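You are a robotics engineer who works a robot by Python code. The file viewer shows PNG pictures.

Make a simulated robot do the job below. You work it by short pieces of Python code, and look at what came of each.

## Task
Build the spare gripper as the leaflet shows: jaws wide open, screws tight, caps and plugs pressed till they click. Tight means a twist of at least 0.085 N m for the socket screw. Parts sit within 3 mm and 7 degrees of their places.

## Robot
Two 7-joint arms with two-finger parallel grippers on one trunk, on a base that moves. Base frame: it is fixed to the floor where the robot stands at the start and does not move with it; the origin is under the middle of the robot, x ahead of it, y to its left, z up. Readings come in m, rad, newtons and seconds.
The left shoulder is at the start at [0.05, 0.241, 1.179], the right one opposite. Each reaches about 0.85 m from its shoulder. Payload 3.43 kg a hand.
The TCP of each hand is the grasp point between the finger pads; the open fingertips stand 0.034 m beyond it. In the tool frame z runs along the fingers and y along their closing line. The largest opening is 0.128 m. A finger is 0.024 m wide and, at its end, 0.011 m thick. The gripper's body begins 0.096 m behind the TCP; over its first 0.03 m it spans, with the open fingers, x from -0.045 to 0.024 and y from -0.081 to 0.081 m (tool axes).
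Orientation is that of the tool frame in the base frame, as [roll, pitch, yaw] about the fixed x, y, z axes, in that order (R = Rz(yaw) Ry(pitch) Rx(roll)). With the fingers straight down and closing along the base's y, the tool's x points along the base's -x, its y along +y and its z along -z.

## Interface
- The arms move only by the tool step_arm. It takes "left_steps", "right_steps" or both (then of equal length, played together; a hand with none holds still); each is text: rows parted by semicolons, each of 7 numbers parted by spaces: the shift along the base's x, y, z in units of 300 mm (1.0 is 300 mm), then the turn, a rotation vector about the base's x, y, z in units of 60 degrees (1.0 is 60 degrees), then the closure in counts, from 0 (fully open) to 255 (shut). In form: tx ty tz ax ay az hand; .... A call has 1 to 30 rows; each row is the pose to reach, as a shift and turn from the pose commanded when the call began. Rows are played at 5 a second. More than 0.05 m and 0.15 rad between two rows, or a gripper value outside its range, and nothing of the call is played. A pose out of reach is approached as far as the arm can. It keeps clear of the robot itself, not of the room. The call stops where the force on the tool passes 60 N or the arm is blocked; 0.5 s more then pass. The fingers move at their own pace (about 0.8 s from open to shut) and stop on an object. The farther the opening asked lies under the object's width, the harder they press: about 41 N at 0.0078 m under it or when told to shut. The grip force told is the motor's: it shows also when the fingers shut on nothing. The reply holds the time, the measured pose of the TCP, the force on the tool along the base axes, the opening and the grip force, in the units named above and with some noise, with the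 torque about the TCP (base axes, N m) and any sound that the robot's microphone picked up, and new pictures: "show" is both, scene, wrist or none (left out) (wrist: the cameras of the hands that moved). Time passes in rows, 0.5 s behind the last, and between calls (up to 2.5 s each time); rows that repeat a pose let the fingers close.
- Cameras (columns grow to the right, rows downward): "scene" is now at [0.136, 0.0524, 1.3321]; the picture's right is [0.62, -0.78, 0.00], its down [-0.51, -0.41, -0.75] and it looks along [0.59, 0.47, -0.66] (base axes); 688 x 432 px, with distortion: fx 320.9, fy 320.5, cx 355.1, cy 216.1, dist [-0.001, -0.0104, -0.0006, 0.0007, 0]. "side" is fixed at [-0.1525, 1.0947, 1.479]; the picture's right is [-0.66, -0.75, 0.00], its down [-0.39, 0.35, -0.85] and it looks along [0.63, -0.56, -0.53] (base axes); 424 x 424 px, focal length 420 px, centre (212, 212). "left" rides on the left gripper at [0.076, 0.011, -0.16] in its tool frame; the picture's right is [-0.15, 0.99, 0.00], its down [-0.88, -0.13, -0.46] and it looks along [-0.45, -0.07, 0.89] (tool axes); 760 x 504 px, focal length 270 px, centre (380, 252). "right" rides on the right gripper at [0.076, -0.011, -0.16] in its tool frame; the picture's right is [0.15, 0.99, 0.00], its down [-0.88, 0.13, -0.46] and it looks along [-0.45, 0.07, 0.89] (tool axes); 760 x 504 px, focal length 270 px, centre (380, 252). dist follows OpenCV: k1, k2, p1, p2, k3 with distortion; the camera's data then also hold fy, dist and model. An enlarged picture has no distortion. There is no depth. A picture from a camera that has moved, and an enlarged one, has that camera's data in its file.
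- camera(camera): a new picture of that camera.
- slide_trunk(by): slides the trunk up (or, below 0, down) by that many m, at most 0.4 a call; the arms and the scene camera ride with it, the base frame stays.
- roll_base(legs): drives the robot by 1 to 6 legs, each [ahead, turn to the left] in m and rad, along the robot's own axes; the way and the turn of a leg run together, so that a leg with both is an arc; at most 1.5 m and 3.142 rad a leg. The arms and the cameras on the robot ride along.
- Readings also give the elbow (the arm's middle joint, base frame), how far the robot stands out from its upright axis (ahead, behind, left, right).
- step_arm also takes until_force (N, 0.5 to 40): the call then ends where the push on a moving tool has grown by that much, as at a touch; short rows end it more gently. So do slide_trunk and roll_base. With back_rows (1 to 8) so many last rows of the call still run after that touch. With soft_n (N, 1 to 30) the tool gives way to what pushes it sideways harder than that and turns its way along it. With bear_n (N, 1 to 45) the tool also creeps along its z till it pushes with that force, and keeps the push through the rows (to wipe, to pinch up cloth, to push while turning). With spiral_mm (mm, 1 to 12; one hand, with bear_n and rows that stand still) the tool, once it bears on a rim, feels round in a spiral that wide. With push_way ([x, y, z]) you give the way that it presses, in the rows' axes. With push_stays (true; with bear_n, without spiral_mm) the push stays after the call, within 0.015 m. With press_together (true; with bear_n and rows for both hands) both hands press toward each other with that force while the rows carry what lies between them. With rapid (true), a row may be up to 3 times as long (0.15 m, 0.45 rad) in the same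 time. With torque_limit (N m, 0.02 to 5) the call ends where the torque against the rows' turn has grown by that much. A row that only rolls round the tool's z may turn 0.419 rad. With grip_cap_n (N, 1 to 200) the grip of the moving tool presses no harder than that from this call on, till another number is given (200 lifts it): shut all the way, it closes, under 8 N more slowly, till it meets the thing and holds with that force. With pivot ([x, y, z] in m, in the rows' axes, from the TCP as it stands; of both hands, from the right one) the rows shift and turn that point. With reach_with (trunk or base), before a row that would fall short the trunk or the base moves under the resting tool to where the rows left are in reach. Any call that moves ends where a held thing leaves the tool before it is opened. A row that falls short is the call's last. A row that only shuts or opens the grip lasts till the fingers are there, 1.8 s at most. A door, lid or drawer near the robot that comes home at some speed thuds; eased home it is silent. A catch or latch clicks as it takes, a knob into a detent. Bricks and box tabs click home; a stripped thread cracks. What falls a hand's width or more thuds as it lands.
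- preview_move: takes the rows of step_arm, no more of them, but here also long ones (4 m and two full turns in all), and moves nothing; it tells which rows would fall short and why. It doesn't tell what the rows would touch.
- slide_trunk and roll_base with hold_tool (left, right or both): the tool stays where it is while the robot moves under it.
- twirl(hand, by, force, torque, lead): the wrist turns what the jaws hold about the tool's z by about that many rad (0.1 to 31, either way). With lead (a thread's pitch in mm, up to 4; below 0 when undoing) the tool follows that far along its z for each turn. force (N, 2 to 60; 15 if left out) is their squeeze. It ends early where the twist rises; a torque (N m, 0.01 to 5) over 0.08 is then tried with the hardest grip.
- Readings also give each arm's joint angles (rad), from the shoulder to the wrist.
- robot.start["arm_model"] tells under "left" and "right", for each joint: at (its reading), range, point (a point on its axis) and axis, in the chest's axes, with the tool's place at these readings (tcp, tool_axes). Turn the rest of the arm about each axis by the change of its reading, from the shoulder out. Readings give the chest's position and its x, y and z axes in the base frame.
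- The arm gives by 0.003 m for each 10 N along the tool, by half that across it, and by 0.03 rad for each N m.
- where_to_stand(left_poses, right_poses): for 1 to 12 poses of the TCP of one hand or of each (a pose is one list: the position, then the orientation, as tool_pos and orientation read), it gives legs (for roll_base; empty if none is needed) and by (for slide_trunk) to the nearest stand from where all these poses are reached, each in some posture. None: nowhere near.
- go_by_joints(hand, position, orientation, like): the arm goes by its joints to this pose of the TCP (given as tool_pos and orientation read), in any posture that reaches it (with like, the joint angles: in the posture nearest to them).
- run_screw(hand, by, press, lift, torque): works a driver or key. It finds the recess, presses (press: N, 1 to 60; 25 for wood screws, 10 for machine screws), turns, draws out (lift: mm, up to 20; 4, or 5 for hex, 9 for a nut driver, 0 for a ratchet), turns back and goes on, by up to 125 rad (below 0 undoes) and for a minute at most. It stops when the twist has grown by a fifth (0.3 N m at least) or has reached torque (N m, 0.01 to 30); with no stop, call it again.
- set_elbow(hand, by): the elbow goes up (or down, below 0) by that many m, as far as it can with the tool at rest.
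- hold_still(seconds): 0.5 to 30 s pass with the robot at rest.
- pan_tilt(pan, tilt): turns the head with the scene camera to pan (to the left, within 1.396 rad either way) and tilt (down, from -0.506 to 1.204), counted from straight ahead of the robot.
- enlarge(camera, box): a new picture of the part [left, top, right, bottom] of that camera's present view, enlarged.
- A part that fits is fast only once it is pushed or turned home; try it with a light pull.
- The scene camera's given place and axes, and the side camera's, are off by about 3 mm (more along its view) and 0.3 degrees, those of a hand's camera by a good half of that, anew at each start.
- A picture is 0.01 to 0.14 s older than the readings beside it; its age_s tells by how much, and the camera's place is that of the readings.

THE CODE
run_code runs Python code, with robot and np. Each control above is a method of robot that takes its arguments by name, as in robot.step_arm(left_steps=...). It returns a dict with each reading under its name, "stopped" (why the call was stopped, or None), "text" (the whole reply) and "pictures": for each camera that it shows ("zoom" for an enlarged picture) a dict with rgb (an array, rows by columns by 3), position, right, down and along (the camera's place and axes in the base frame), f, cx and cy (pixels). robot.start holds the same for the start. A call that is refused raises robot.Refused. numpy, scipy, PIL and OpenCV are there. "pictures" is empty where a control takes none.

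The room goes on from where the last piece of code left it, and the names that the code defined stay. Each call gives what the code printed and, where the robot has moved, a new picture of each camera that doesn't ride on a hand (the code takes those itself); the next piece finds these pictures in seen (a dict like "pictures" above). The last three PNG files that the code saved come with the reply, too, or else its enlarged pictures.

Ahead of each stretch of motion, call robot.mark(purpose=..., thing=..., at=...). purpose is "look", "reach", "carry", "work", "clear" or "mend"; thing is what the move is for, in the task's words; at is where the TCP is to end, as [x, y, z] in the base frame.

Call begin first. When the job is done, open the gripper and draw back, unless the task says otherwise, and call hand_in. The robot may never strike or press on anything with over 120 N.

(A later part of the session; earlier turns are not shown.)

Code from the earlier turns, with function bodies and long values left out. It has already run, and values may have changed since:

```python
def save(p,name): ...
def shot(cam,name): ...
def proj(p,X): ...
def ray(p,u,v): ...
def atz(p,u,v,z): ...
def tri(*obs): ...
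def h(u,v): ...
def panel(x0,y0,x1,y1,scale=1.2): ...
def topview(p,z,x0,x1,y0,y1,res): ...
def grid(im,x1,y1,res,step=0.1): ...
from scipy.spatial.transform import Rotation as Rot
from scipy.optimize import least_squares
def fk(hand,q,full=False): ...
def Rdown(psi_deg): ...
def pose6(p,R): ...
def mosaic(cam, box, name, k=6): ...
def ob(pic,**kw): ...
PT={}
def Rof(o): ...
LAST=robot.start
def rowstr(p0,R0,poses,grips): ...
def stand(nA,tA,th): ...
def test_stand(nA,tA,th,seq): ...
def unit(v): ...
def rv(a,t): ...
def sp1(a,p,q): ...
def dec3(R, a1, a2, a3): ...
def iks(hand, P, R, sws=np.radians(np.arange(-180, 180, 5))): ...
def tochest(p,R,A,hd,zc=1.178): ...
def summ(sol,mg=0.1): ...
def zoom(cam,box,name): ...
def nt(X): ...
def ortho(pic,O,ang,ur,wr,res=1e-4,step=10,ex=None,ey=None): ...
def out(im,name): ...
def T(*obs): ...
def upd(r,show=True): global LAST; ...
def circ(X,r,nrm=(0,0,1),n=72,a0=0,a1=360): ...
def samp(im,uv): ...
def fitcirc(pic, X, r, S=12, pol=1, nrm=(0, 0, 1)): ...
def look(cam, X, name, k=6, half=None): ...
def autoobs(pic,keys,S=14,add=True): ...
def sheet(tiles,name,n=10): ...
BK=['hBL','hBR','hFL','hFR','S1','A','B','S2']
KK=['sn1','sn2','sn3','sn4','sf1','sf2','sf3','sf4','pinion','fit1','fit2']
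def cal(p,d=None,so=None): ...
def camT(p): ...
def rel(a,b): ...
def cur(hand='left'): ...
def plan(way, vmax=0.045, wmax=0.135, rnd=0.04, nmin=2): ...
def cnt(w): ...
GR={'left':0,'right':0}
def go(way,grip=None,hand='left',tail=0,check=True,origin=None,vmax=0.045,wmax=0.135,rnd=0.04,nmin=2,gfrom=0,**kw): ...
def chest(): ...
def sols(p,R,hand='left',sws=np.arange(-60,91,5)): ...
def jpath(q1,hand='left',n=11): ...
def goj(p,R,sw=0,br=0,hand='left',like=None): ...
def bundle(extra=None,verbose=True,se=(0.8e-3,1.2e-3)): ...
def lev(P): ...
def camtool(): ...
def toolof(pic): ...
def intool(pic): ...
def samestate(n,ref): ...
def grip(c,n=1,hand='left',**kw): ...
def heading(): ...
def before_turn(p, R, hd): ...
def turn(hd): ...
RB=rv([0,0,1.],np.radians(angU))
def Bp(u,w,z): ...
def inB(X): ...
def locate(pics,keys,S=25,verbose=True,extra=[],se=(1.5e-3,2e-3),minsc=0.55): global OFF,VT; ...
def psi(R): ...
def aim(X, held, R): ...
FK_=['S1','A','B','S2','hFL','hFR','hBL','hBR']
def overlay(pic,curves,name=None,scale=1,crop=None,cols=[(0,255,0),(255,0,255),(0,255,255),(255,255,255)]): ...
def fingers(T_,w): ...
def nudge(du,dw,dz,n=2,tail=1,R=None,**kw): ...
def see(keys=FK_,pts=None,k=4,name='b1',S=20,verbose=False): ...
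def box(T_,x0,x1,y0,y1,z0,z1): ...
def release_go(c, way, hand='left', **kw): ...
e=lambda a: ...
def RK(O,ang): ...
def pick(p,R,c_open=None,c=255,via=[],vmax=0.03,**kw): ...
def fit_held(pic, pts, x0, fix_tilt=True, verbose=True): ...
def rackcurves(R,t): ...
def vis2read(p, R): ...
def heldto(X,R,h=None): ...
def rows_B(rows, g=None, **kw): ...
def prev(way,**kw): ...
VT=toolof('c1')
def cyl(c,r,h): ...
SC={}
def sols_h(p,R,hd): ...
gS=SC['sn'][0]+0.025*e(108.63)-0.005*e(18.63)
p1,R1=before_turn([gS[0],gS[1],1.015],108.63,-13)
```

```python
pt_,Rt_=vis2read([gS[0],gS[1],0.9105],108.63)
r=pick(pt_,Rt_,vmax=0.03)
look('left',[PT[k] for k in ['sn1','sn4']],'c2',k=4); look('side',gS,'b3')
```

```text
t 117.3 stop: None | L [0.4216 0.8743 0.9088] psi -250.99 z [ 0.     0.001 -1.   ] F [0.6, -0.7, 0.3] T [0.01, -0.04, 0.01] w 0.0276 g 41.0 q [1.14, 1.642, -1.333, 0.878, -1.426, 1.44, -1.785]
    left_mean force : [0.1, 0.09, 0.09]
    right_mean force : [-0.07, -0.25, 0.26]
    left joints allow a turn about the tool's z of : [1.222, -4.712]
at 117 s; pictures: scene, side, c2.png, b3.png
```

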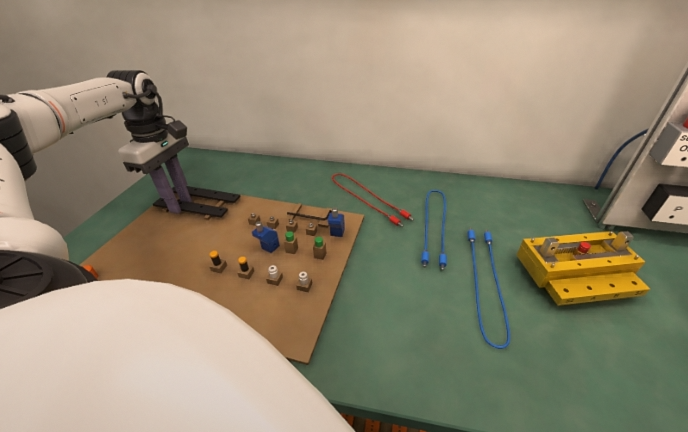

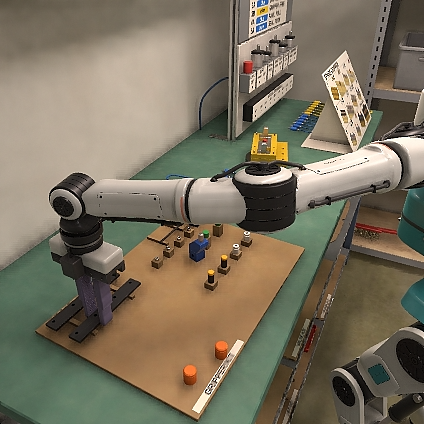

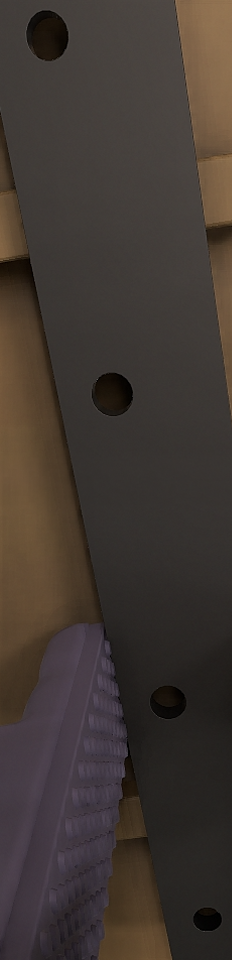

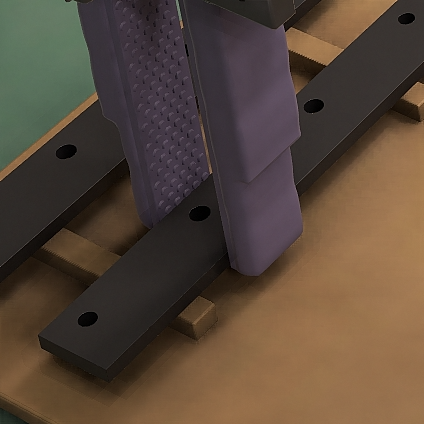

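```python
SH=[(78,0,0),(28,0,0),(-28,0,0),(-78,0,0)]
def fit_strip(pic,x0,S=25,tiltsig=0.02):
    p=intool(pic); R0,t0=x0; obs=[]
    for m in SH:
        X=R0@np.array(m)/1000+t0; c=proj(p,X); H_,W_=p['rgb'].shape[:2]
        if not(15<c[0]<W_-15 and 15<c[1]<H_-15): continue
        r0=0.00295 if abs(m[0])>50 else 0.0033
        uv,o,sc,rr,_=fitcirc(p,X,r0,S,0); print(m,uv.round(1),o.round(1),round(sc,2),round(rr*1000,2))
        if abs(rr/r0-1)<0.1: obs.append((m,uv))
    def pose(x): return Rot.from_rotvec(x[3:]).as_matrix()@R0,t0+x[:3]
    def res(x):
        R,t=pose(x); return np.r_[np.concatenate([proj(p,R@np.array(m)/1000+t)-uv for m,uv in obs])/0.3,x[3]/0.001,x[4]/tiltsig,x[:3]/0.005]
    s=least_squares(res,np.zeros(6),x_scale=1e-3,loss='soft_l1',f_scale=2); R,t=pose(s.x)
    print('strip t',(t*1000).round(2),'rot deg',np.degrees(s.x[3:]).round(2),'res',(res(s.x)[:-5]*0.3).round(1)); return R,t
Rs0=np.diag([1.,-1,-1])
HS0=fit_strip('c2',(Rs0,np.array([0.025,-0.005,0.028])))
robot.mark(purpose='carry',thing='cover strip',at=[float(v) for v in Bp(-25,26,34)])
p1,R1=before_turn(Bp(-25,26,95),130,-42); print(p1,nt(p1),summ(sols(p1,R1)))
r=go([(cur()[0]+[0,0,0.07],None),(p1,R1)])
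```

```text
(78, 0, 0) [47.5 35.8] [-7.   8.3] 1.19 3.03
(28, 0, 0) [112.3 394.7] [-3.3  5.6] 1.13 3.4
(-28, 0, 0) [168.2 702.4] [0.2 3.6] 1.05 3.4
(-78, 0, 0) [207.5 919.4] [2.6 2.7] 1.21 2.95
strip t [24.21 -5.4  28.16] rot deg [-0.   -0.07 -0.61] res [-0.   0.   0.1 -0.1 -0.   0.1 -0.  -0. ]
[0.6436 0.4766 1.02  ] [0.777 0.195 1.02 ]  s0w1:[-20,30] s1w1:[30,40]
t 120.5 stop: None | L [0.6446 0.4781 1.0195] psi -201.03 z [-0.001  0.001 -1.   ] F [-0.3, 0.1, -1.3] T [0.03, 0.06, -0.02] w 0.0276 g 40.8 q [1.503, 0.846, -1.127, 1.047, -1.817, 1.883, 0.009]
    left joints allow a turn about the tool's z of : [2.967, -2.967]
at 121 s; pictures: scene, side
```

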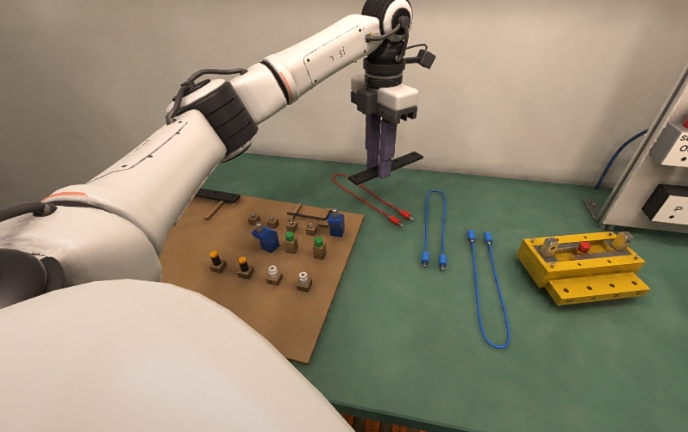

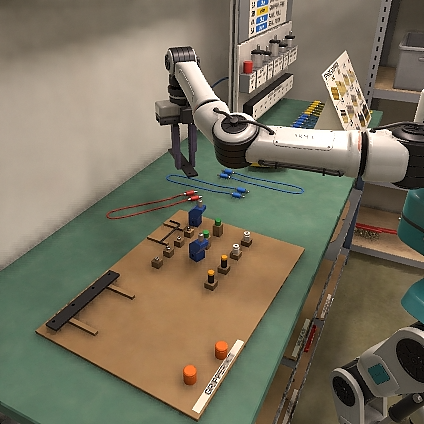

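```python
r=turn(-42)
mosaic('left',[340,10,580,275],'c3',k=4); locate('c3',FK_,S=20)
HS=fit_strip('c3',HS0,S=15)
```

```text
t 122.7 stop: None | L [0.7103 0.1256 1.0209] psi -230.65 z [-0.     0.001 -1.   ] F [-0.3, 0.7, -1.5] T [0.04, 0.01, -0.03] w 0.0276 g 40.9 q [1.501, 0.85, -1.127, 1.051, -1.815, 1.883, 0.007]
heading -42.28448076844352 [0.072 0.16  1.176]
locate left ['S1', 'A', 'B', 'S2', 'hFL', 'hFR'] rms 0.09 max 0.16 E [ 0.4  1.  -0.7  0.8  0.6 -0.4]
  tool [0.71   0.1256 1.0225] inB [-23.1   25.12  97.54] psi 129.18 z [ 0.0024 -0.0033 -1.    ] OFF [ 0.3  0.  -1.6]
(28, 0, 0) [ 78.3 580. ] [ 1.9 -2.7] 0.86 2.94
(-28, 0, 0) [132.1 890.4] [-0.1 -0.1] 0.93 3.44
strip t [24.22 -5.4  28.16] rot deg [0.   0.   0.02] res [0. 0.]
at 123 s; pictures: scene, side, c3.png
```

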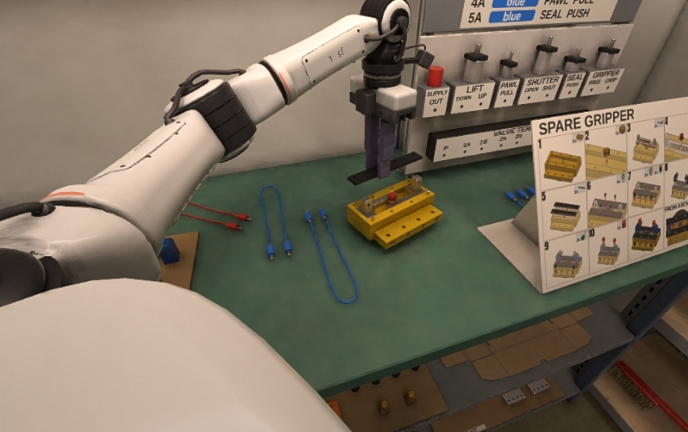

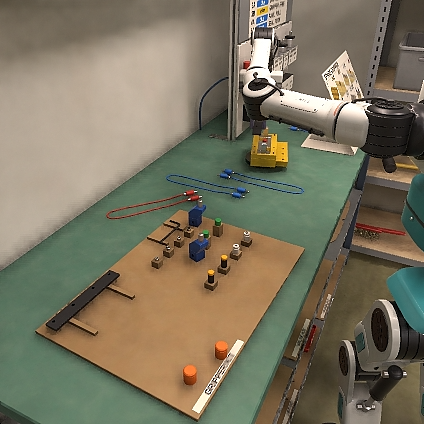

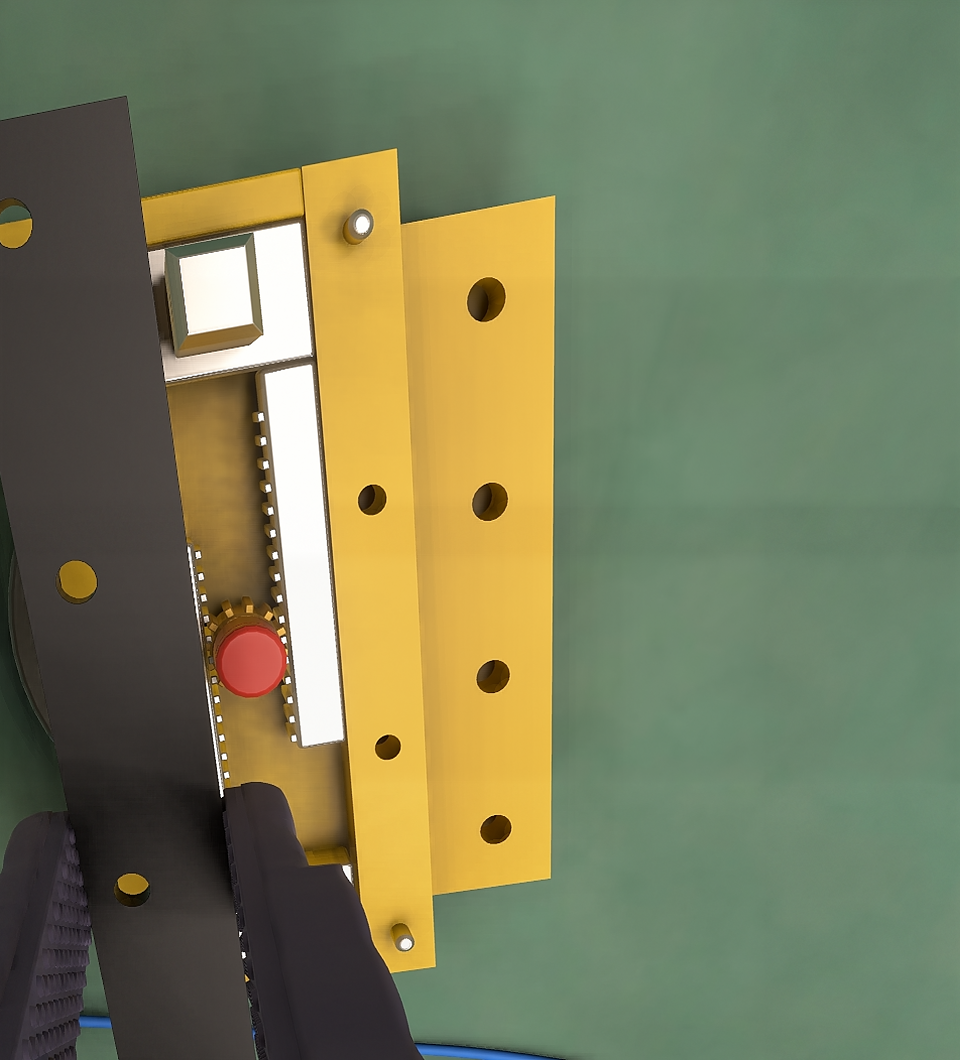

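```python
def stripcurves(R,t,sg=1):
    g=lambda *v:np.array([R@np.array(m)/1000+t for m in v])
    return [g((-90,9*sg,0),(90,9*sg,0),(90,-19*sg,0),(-90,-19*sg,0),(-90,9*sg,0))]+[circ(R@np.array(m)/1000+t,0.003 if abs(m[0])>50 else 0.0034,R[:,2],a1=359.9) for m in SH]
mosaic('left',[300,20,420,270],'c4',k=4)
overlay(intool('c4'),stripcurves(*HS0),'o1',scale=1.5,cols=[(0,255,0)])
look('scene',[Bp(-90,30,60),Bp(90,30,60),Bp(-90,-60,-20),Bp(90,-60,-20)],'b2'); locate('b2',BK,S=15)
overlay('b2',stripcurves(VT[1]@HS0[0],VT[0]+VT[1]@HS0[1]),'o2',scale=1.7,cols=[(0,255,0)])
```

```text
locate scene ['hBL', 'hBR', 'hFL', 'hFR', 'S1', 'A', 'B', 'S2'] rms 0.06 max 0.14 E [ 0.3  0.2 -0.1  0.  -0.1  0.5]
at 123 s; pictures: o1.png, b2.png, o2.png
```

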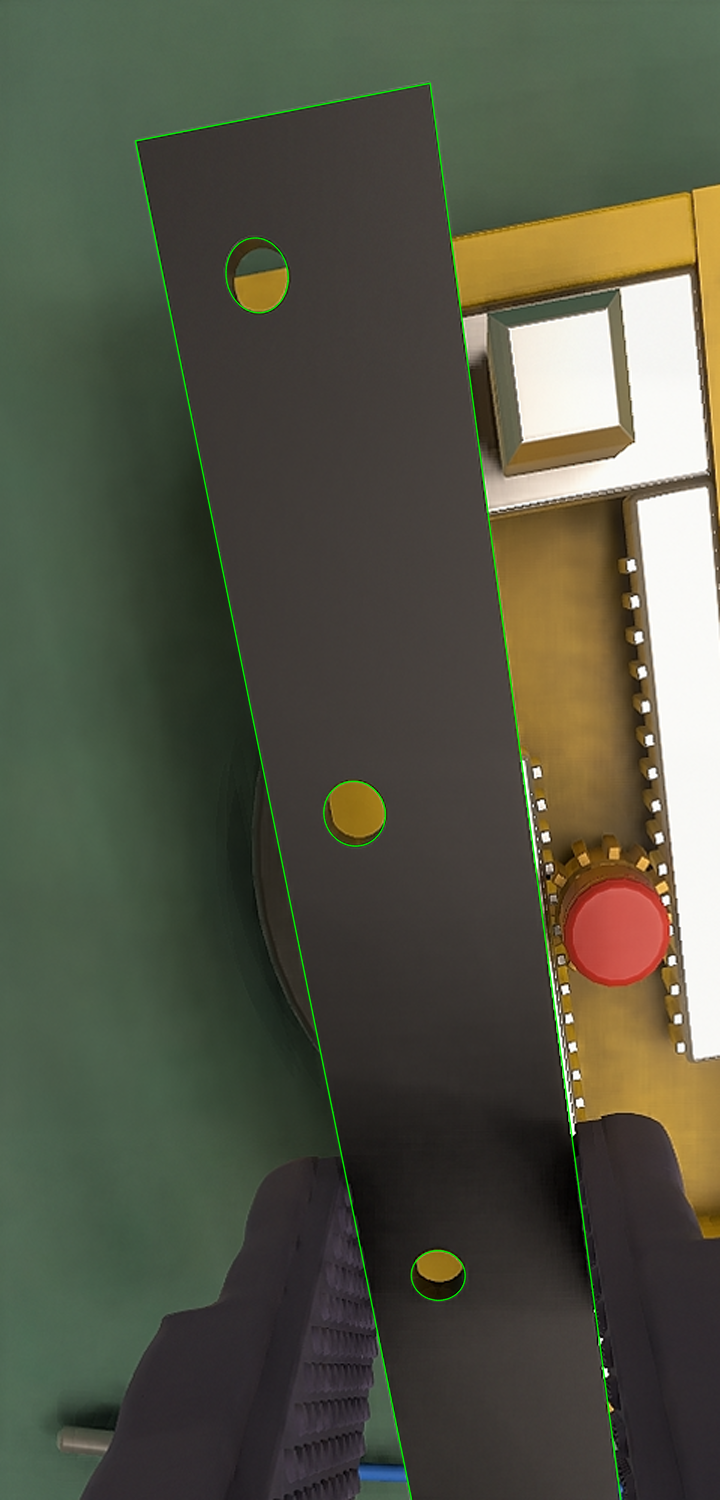

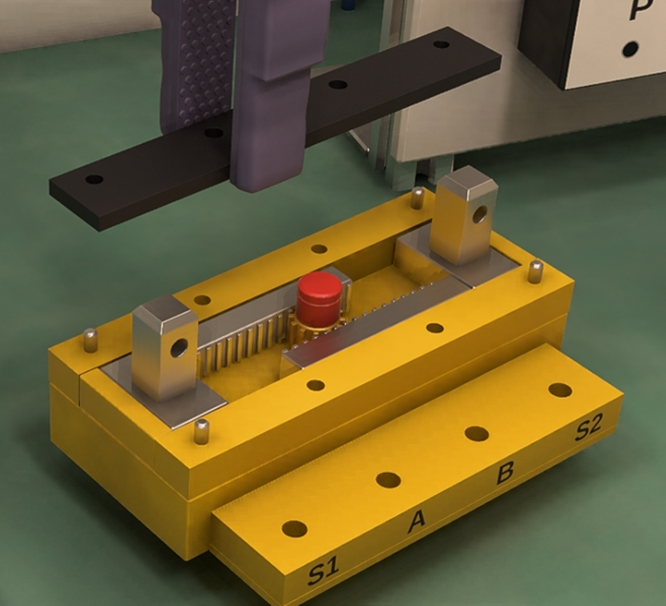

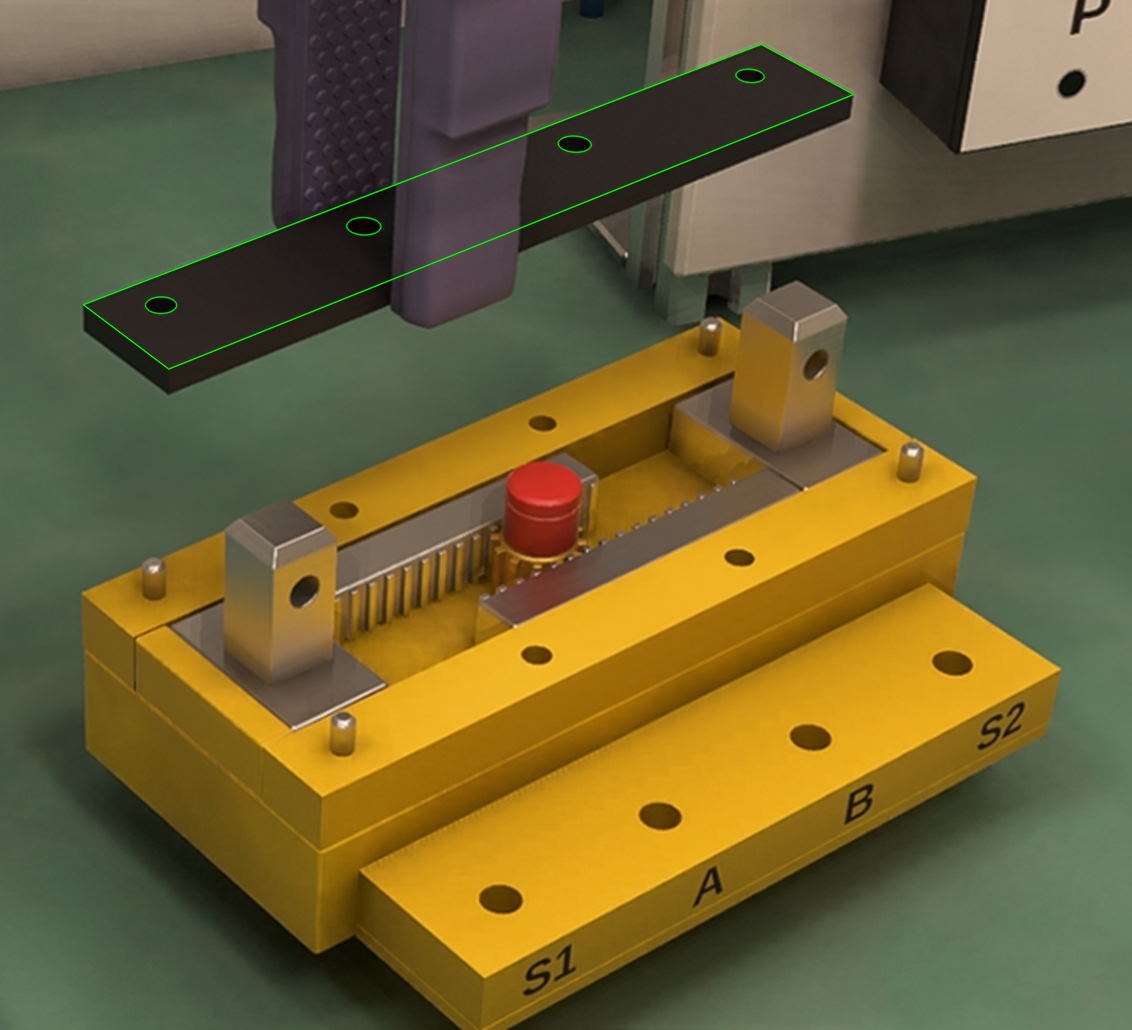

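```python
HS=HS0; held=HS[1].copy(); Rt=RB@HS[0].T; print(psi(Rt))
r=go([heldto(Bp(0,31,45),Rt),heldto(Bp(0,31,16.5),Rt)],vmax=0.025,tail=1,rnd=0.02)
FP=[PT[q] for q in ['S1','S2','hFL','hFR']]
see(keys=['S1','A','B','S2','hFL','hFR'],k=3,verbose=True)
```

```text
129.34903976118963
t 123.8 stop: None | L [0.7097 0.1262 0.9671] psi -230.65 z [ 0.001  0.002 -1.   ] F [0.0, 0.1, -0.8] T [0.02, 0.01, 0.01] w 0.0276 g 41.6 q [1.393, 0.88, -1.136, 1.096, -1.813, 1.777, 0.023]
    left joints allow a turn about the tool's z of : [2.967, -2.967]
locate left ['S1', 'A', 'B', 'S2', 'hFL', 'hFR'] rms 0.06 max 0.15 E [ 0.6 -0.1 -1.9  1.   0.2 -0.1]
  tool [0.7093 0.1268 0.9693] inB [-24.47  25.44  44.26] psi 129.14 z [ 0.0028 -0.0028 -1.    ] OFF [ 0.4 -0.6 -2.2]
held at [-0.08 30.5  16.2 ] psi 129.14 z [ 0.0039  0.0003 -1.    ] read [-23.7  25.3  42.1]
at 124 s; pictures: scene, side, b1.png
```

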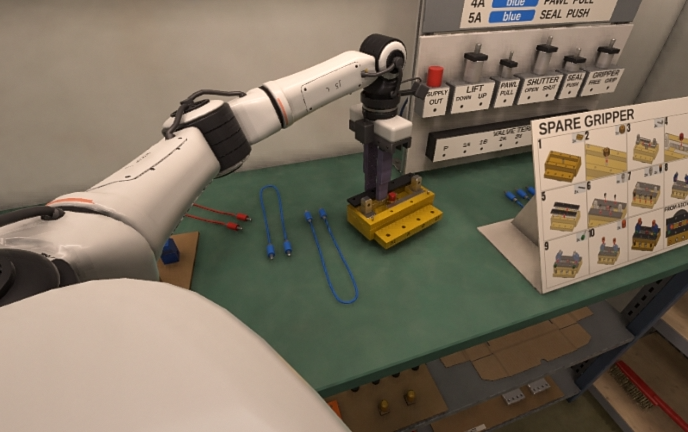

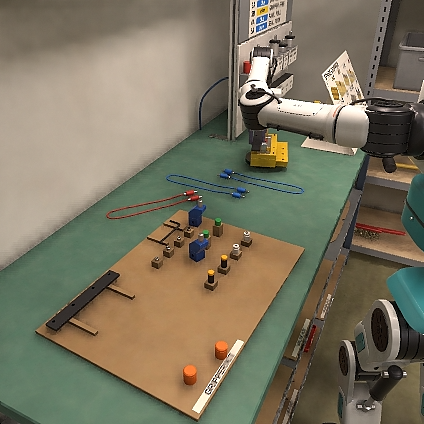

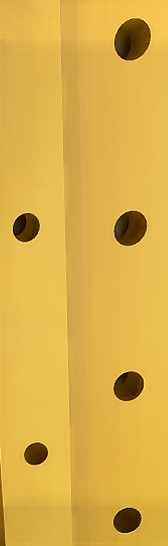

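```python
def rows_B(rows,g=None,**kw):
    g=GR['left'] if g is None else g
    s='; '.join(' '.join('%.5f'%v for v in [*(RB@np.array(r_[:3])/300),0,0,(r_[3]/60 if len(r_)>3 else 0)])+' %d'%g for r_ in rows); GR['left']=g
    return upd(robot.step_arm(left_steps=s,**kw))
def holes(): print('holes',[inB(VT[0]+VT[1]@(HS[0]@np.array(m)/1000+HS[1])).round(2) for m in (SH[0],SH[3])])
SK=['S1','A','B','S2','hFL','hFR']
r=rows_B([(0.05,0.3,-z,0.2) for z in (1.5,4,6.5,9,11.5,14)],until_force=4); see(keys=SK,k=3); holes()
look('scene',Bp(0,10,5),'b2')
```

```text
t 125.7 stop: stopped in row 6 (left hand): the force on the tool changed by as much as was asked; the commanded pose now lies on the row's line, as far along as the tool got | L [0.7121 0.1264 0.9573] psi -230.36 z [-0.001 -0.001 -1.   ] F [0.3, -0.8, 0.4] T [-0.01, 0.07, -0.1] w 0.0276 g 40.5 q [1.375, 0.878, -1.14, 1.091, -1.815, 1.758, 0.024]
    left joints allow a turn about the tool's z of : [2.967, -2.967]
    stopped in row 6 (left hand) : the force on the tool changed by as much as was asked; the commanded pose now lies on the row's line, as far along as the tool got
held at [ 0.48 31.38  6.7 ] psi 129.50 z [ 0.0032  0.0002 -1.    ] read [-22.3  27.3  32.3]
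holes [array([78.48, 31.58,  6.86]), array([-77.52,  31.18,   6.54])]
at 126 s; pictures: scene, side, b1.png, b2.png
```

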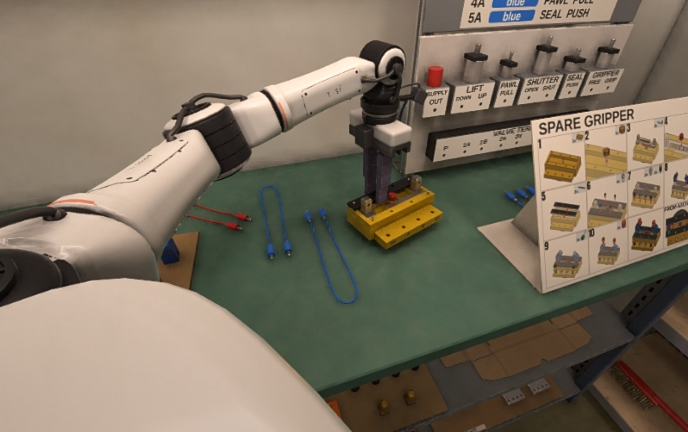

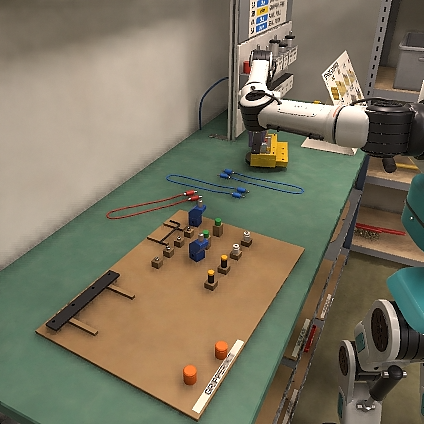

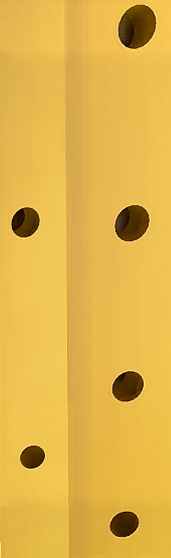

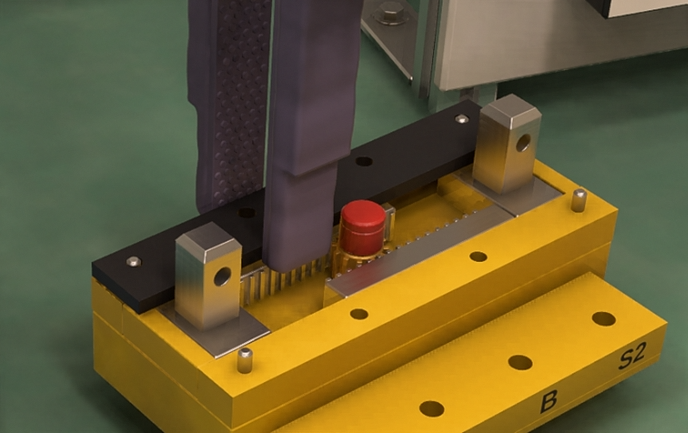

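```python
r=rows_B([(-0.3,-0.2,-0.2,-0.08),(-0.5,-0.35,-0.7,-0.15)]); see(keys=SK,k=3); holes()
```

```text
t 126.2 stop: None | L [0.7121 0.1264 0.9573] psi -230.36 z [-0.001 -0.001 -1.   ] F [0.0, -0.3, 2.8] T [-0.05, 0.05, -0.03] w 0.0276 g 40.8 q [1.375, 0.878, -1.14, 1.091, -1.813, 1.758, 0.024]
    left joints allow a turn about the tool's z of : [2.967, -2.967]
held at [ 0.48 31.38  6.68] psi 129.49 z [ 0.0033 -0.0001 -1.    ] read [-22.3  27.3  32.3]
holes [array([78.47, 31.58,  6.85]), array([-77.52,  31.18,   6.51])]
at 126 s; pictures: scene, side, b1.png
```

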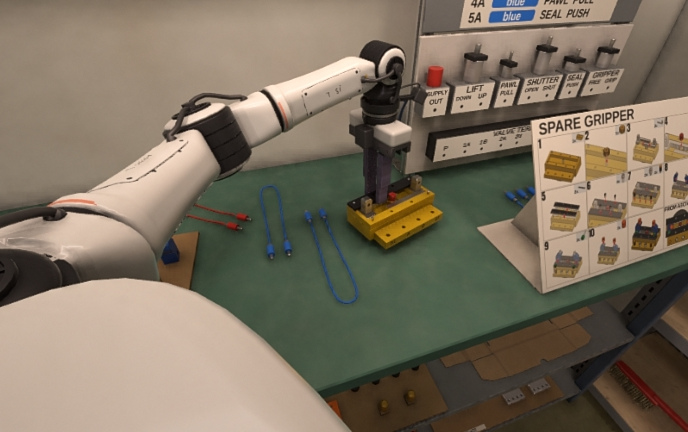

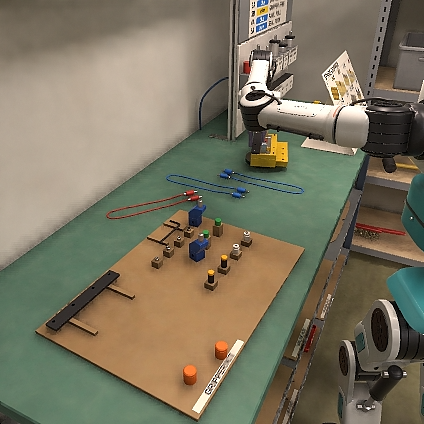

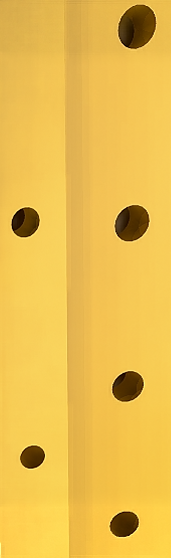

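```python
look('left',[Bp(78,31,6),Bp(28,31,6)],'c4'); samestate('c4','b1')
out(np.hstack([overlay('c4',[circ(Bp(u,31,6.6),rr,a1=359.9),circ(Bp(u,31,z2),r2,a1=359.9)],scale=4,crop=(Bp(u,31,6),60,60)) for u,rr,z2,r2 in [(78,0.003,7.5,0.0012),(28,0.0034,0,0.003)]]),'o1')
```

```text
at 126 s; pictures: c4.png, o1.png
```

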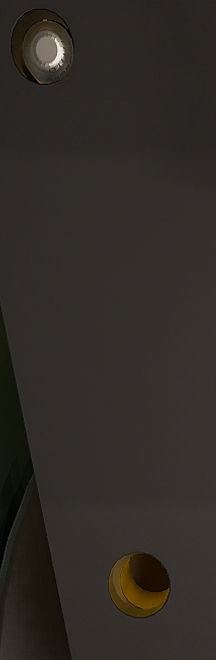

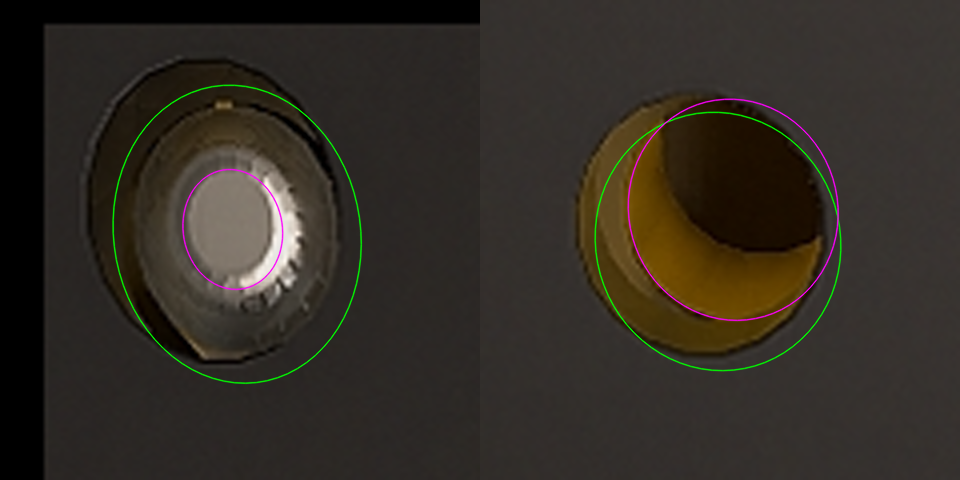

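```python
r=rows_B([(0,0,1.4),(0,0,2.5)]); see(keys=SK,k=3); holes()
```

```text
t 126.9 stop: None | L [0.7098 0.127  0.9579] psi -230.42 z [-0.001 -0.001 -1.   ] F [0.3, -1.9, -1.8] T [-0.01, 0.04, -0.08] w 0.0276 g 41.1 q [1.375, 0.881, -1.138, 1.096, -1.813, 1.759, 0.024]
    left joints allow a turn about the tool's z of : [2.967, -2.967]
held at [-0.45 31.51  6.68] psi 129.40 z [ 0.0016 -0.0017 -1.    ] read [-24.3  25.9  32.9]
holes [array([77.55, 31.57,  6.72]), array([-78.45,  31.44,   6.65])]
at 127 s; pictures: scene, side, b1.png
```

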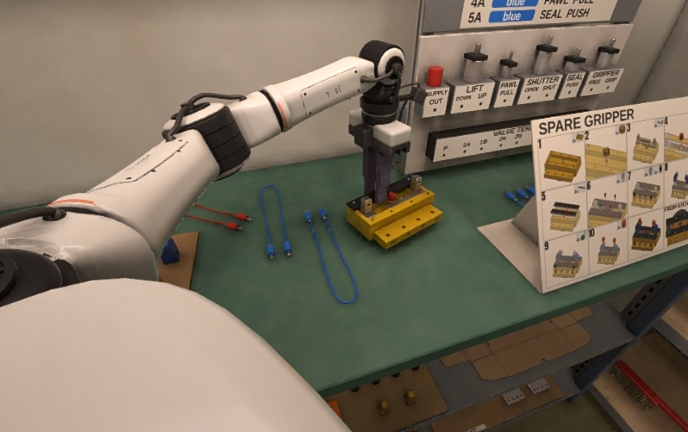

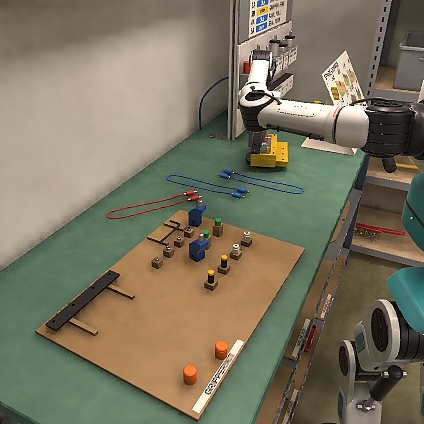

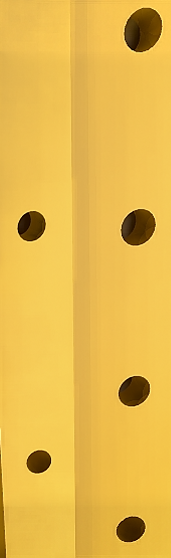

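```python
r=rows_B([(0.25,-0.4,0),(0.5,-0.8,0)]); see(keys=SK,k=3); holes()
```

```text
t 127.6 stop: None | L [0.7098 0.1271 0.9596] psi -230.36 z [ 0.  0. -1.] F [0.0, -1.3, -0.5] T [0.0, -0.02, 0.01] w 0.0276 g 41.1 q [1.377, 0.881, -1.138, 1.101, -1.813, 1.763, 0.03]
    left joints allow a turn about the tool's z of : [2.967, -2.967]
held at [-0.48 30.76  8.43] psi 129.51 z [ 0.0031  0.0013 -1.    ] read [-24.4  26.   34.6]
holes [array([77.52, 30.98,  8.59]), array([-78.48,  30.54,   8.28])]
at 128 s; pictures: scene, side, b1.png
```

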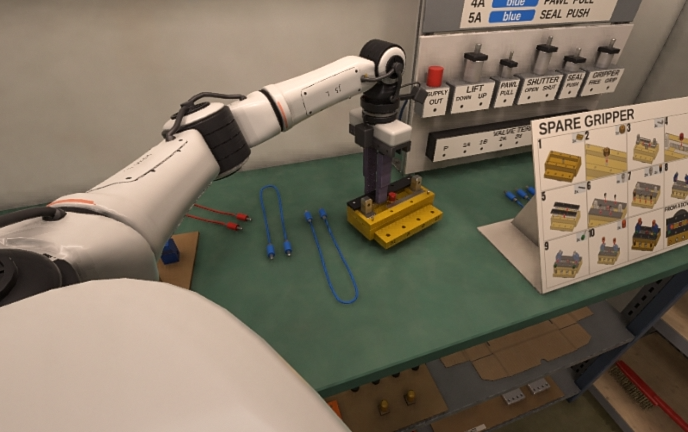

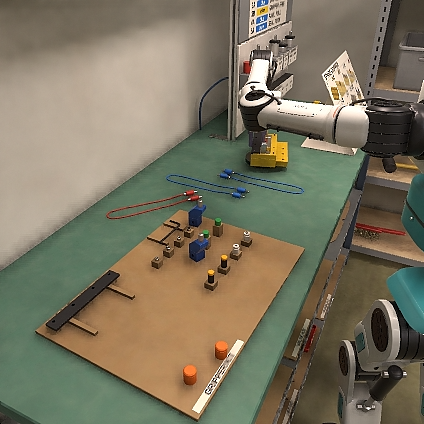

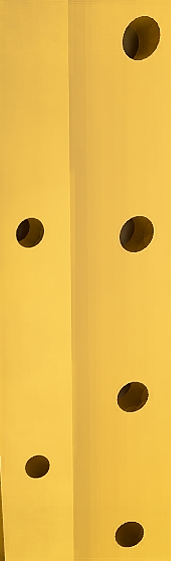

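```python
r=rows_B([(0.2,0.1,-1.2),(0.35,0.15,-2.4)])
gS=SC['sf'][0]-0.025*e(108.73)-0.005*e(18.73)
p1,R1=before_turn([gS[0],gS[1],1.005],288.73,-20); print(p1,nt(p1),summ(sols(p1,R1)))
robot.mark(purpose='clear',thing='cover strip',at=[float(v) for v in cur()[0]+[0,0,0.06]])
p0=cur()[0]
r=release_go(cnt(0.036),[(p0+[0,0,0.07],None),((p0+p1)/2*[1,1,0]+[0,0,1.02],198),(p1,R1)],grip2=cnt(0.041))
look('scene',Bp(0,10,5),'b2')
```

```text
t 128.2 stop: None | L [0.7098 0.1273 0.958 ] psi -230.36 z [ 0.  0. -1.] F [0.6, 0.5, 2.0] T [0.02, -0.02, 0.03] w 0.0276 g 40.7 q [1.375, 0.878, -1.14, 1.096, -1.815, 1.759, 0.028]
    left joints allow a turn about the tool's z of : [2.967, -2.967]
[0.7099 0.6131 1.005 ] [0.89  0.296 1.005]  s0w1:[-40,-20],[60,90] s0w0:[-40,-20],[60,65] s1w1:[-20,90] s1w0:[-20,65]
t 133.3 stop: None | L [0.7087 0.6095 1.0018] psi -93.66 z [-0.003 -0.001 -1.   ] F [-0.7, 0.1, -0.3] T [0.02, -0.03, 0.0] w 0.0414 g 0.1 q [1.258, 1.599, -0.962, 0.71, -1.792, 1.772, 1.339]
    left joints allow a turn about the tool's z of : [4.189, -1.571]
at 133 s; pictures: scene, side, b2.png
```

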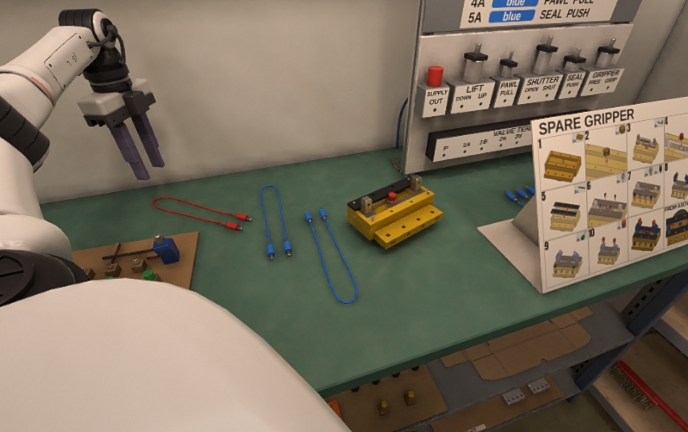

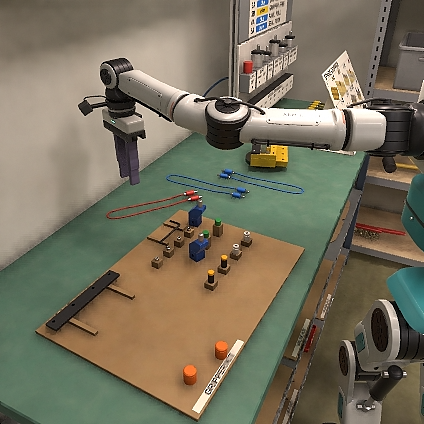

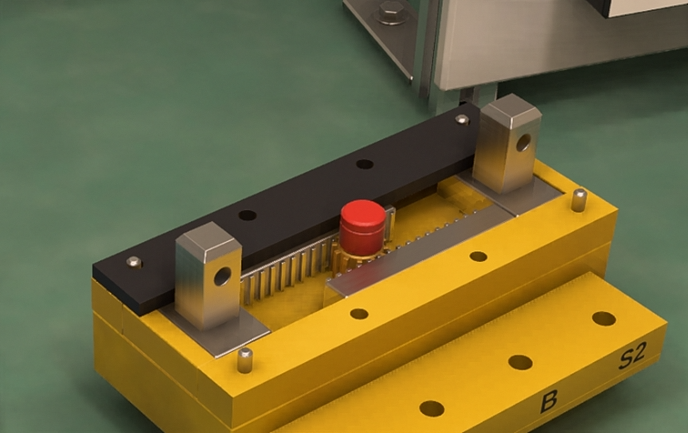

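```python
robot.mark(purpose='reach',thing='second cover strip',at=[float(gS[0]),float(gS[1]),0.911])
r=turn(-20)
look('left',[PT[k] for k in ['sf1','sf4']],'c1',k=4); locate('c1',['sf1','sf2','sf3','sf4'],S=20)
pt_,Rt_=vis2read([gS[0],gS[1],0.9103],288.73); print(summ(sols(pt_,Rt_)))
```

```text
t 135.2 stop: None | L [0.4963 0.8406 1.0023] psi -71.83 z [-0.001  0.001 -1.   ] F [-0.1, 0.3, 0.5] T [0.0, 0.01, 0.0] w 0.0414 g 0.1 q [1.255, 1.602, -0.963, 0.716, -1.789, 1.77, 1.34]
heading -20.542633129445107 [0.072 0.16  1.176]
locate left ['sf1', 'sf2', 'sf3', 'sf4'] rms 0.31 max 0.44 E [ 1.2  0.3 -0.9 -0.3  0.9 -0.5]
  tool [0.4965 0.8425 1.0043] inB [-709.71  321.97   79.32] psi -72.03 z [-0.002  0.002 -1.   ] OFF [-0.2 -1.9 -2. ]
 s0w1:[-60,0],[75,90] s0w0:[-60,0] s1w1:[-10,90] s1w0:[-10,70]
at 135 s; pictures: scene, side, c1.png
```

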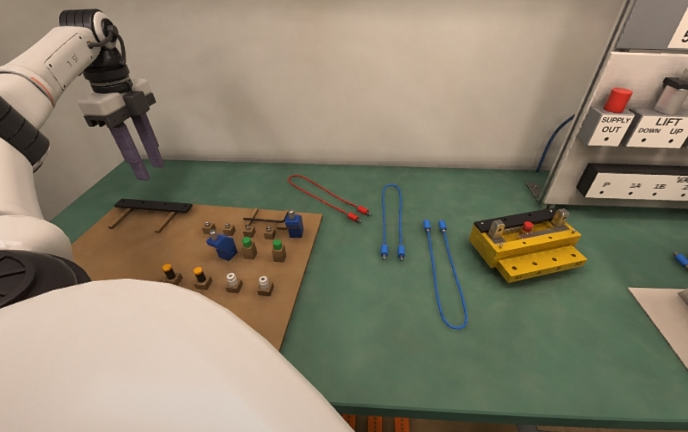

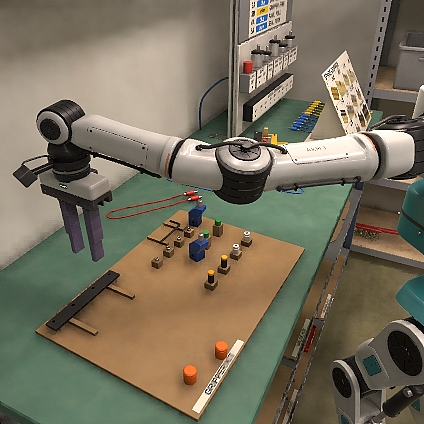

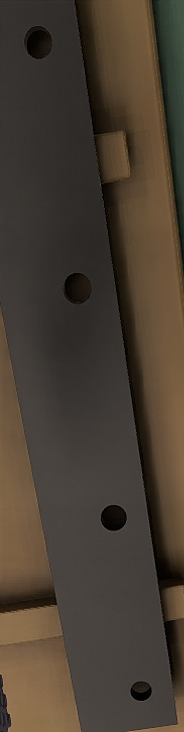

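```python
r=pick(pt_,Rt_,vmax=0.03)
look('left',[PT[k] for k in ['sf1','sf4']]+[gS+0.03*e(18.7),gS-0.02*e(18.7)],'c2',k=4)
HS0=fit_strip('c2',(Rs0,np.array([0.025,0.005,0.028])))
assert 0.026<LAST['left_width']<0.029
robot.mark(purpose='carry',thing='second cover strip',at=[float(v) for v in Bp(-25,-26,34)])
p1,R1=before_turn(Bp(-25,-26,95),130,-42); print(p1,nt(p1),summ(sols(p1,R1)))
p0=cur()[0]
r=go([(p0+[0,0,0.08],None),((p0+p1)/2*[1,1,0]+[0,0,1.025],220),(p1,R1)])
```

```text
t 137.4 stop: None | L [0.4899 0.8439 0.9069] psi -70.97 z [-0.002 -0.001 -1.   ] F [-0.3, -0.7, 0.4] T [-0.01, 0.0, 0.02] w 0.0272 g 41.2 q [1.04, 1.639, -1.288, 0.744, -1.367, 1.433, 1.358]
    left_mean force : [0.0, -0.14, 0.15]
    right_mean force : [-0.27, -0.28, -0.3]
    left joints allow a turn about the tool's z of : [4.363, -1.571]
(78, 0, 0) [74.4 29.9] [ 3.7 -5.5] 0.89 3.05
(28, 0, 0) [124.8 398.2] [ 1.3 -1.8] 0.86 3.49
(-28, 0, 0) [167.4 713. ] [-1.1  1.2] 1.41 3.42
(-78, 0, 0) [197.4 934.3] [-2.8  3.4] 1.25 3.01
strip t [25.4   5.04 26.6 ] rot deg [ 0.   -0.2   0.48] res [ 0.1 -0.  -0.2 -0.  -0.   0.   0.1 -0. ]
[0.6533 0.3429 1.02  ] [0.735 0.068 1.02 ]  s0w1:[-20,35] s1w1:[25,35]
t 142.4 stop: None | L [0.654  0.3458 1.02  ] psi -208.76 z [ 0.001  0.    -1.   ] F [0.1, -0.3, -1.0] T [0.01, -0.01, -0.01] w 0.0272 g 41.2 q [1.499, 0.845, -1.168, 1.206, -1.747, 1.878, 0.182]
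    left joints allow a turn about the tool's z of : [3.142, -2.793]
at 142 s; pictures: scene, side, c2.png
```

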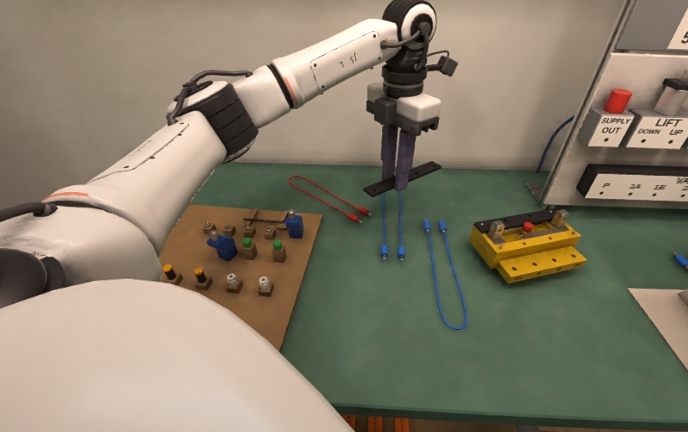

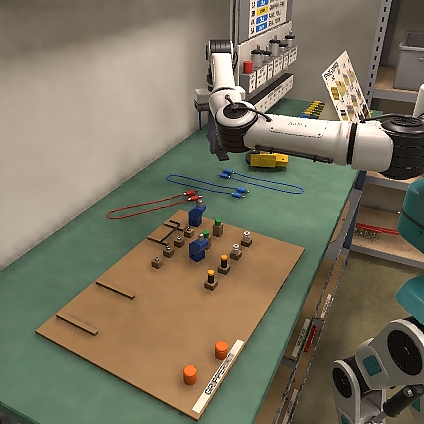

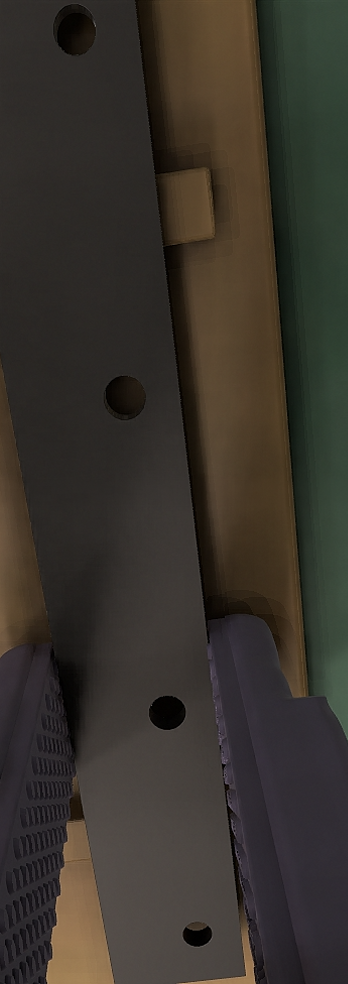

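```python
r=turn(-42)
mosaic('left',[250,10,490,275],'c3',k=4); locate('c3',['S1','A','B','S2'],S=20)
overlay(intool('c3'),stripcurves(*HS0,sg=-1),'o1',scale=1.2,cols=[(0,255,0)])
```

```text
t 144.2 stop: None | L [0.6716 0.0937 1.0208] psi -230.36 z [ 0.004  0.001 -1.   ] F [0.6, -0.8, -0.9] T [0.03, -0.01, 0.02] w 0.0272 g 40.3 q [1.499, 0.845, -1.168, 1.208, -1.747, 1.878, 0.183]
heading -42.26829319746457 [0.072 0.16  1.177]
locate left ['A', 'B', 'S2'] rms 0.07 max 0.10 E [ 0.5  1.1 -0.9 -0.2 -0.1  0.9]
  tool [0.6711 0.0933 1.0227] inB [-23.35 -25.42  97.67] psi 129.35 z [ 0.0026 -0.002  -1.    ] OFF [ 0.5  0.4 -1.9]
at 144 s; pictures: scene, side, c3.png, o1.png
```

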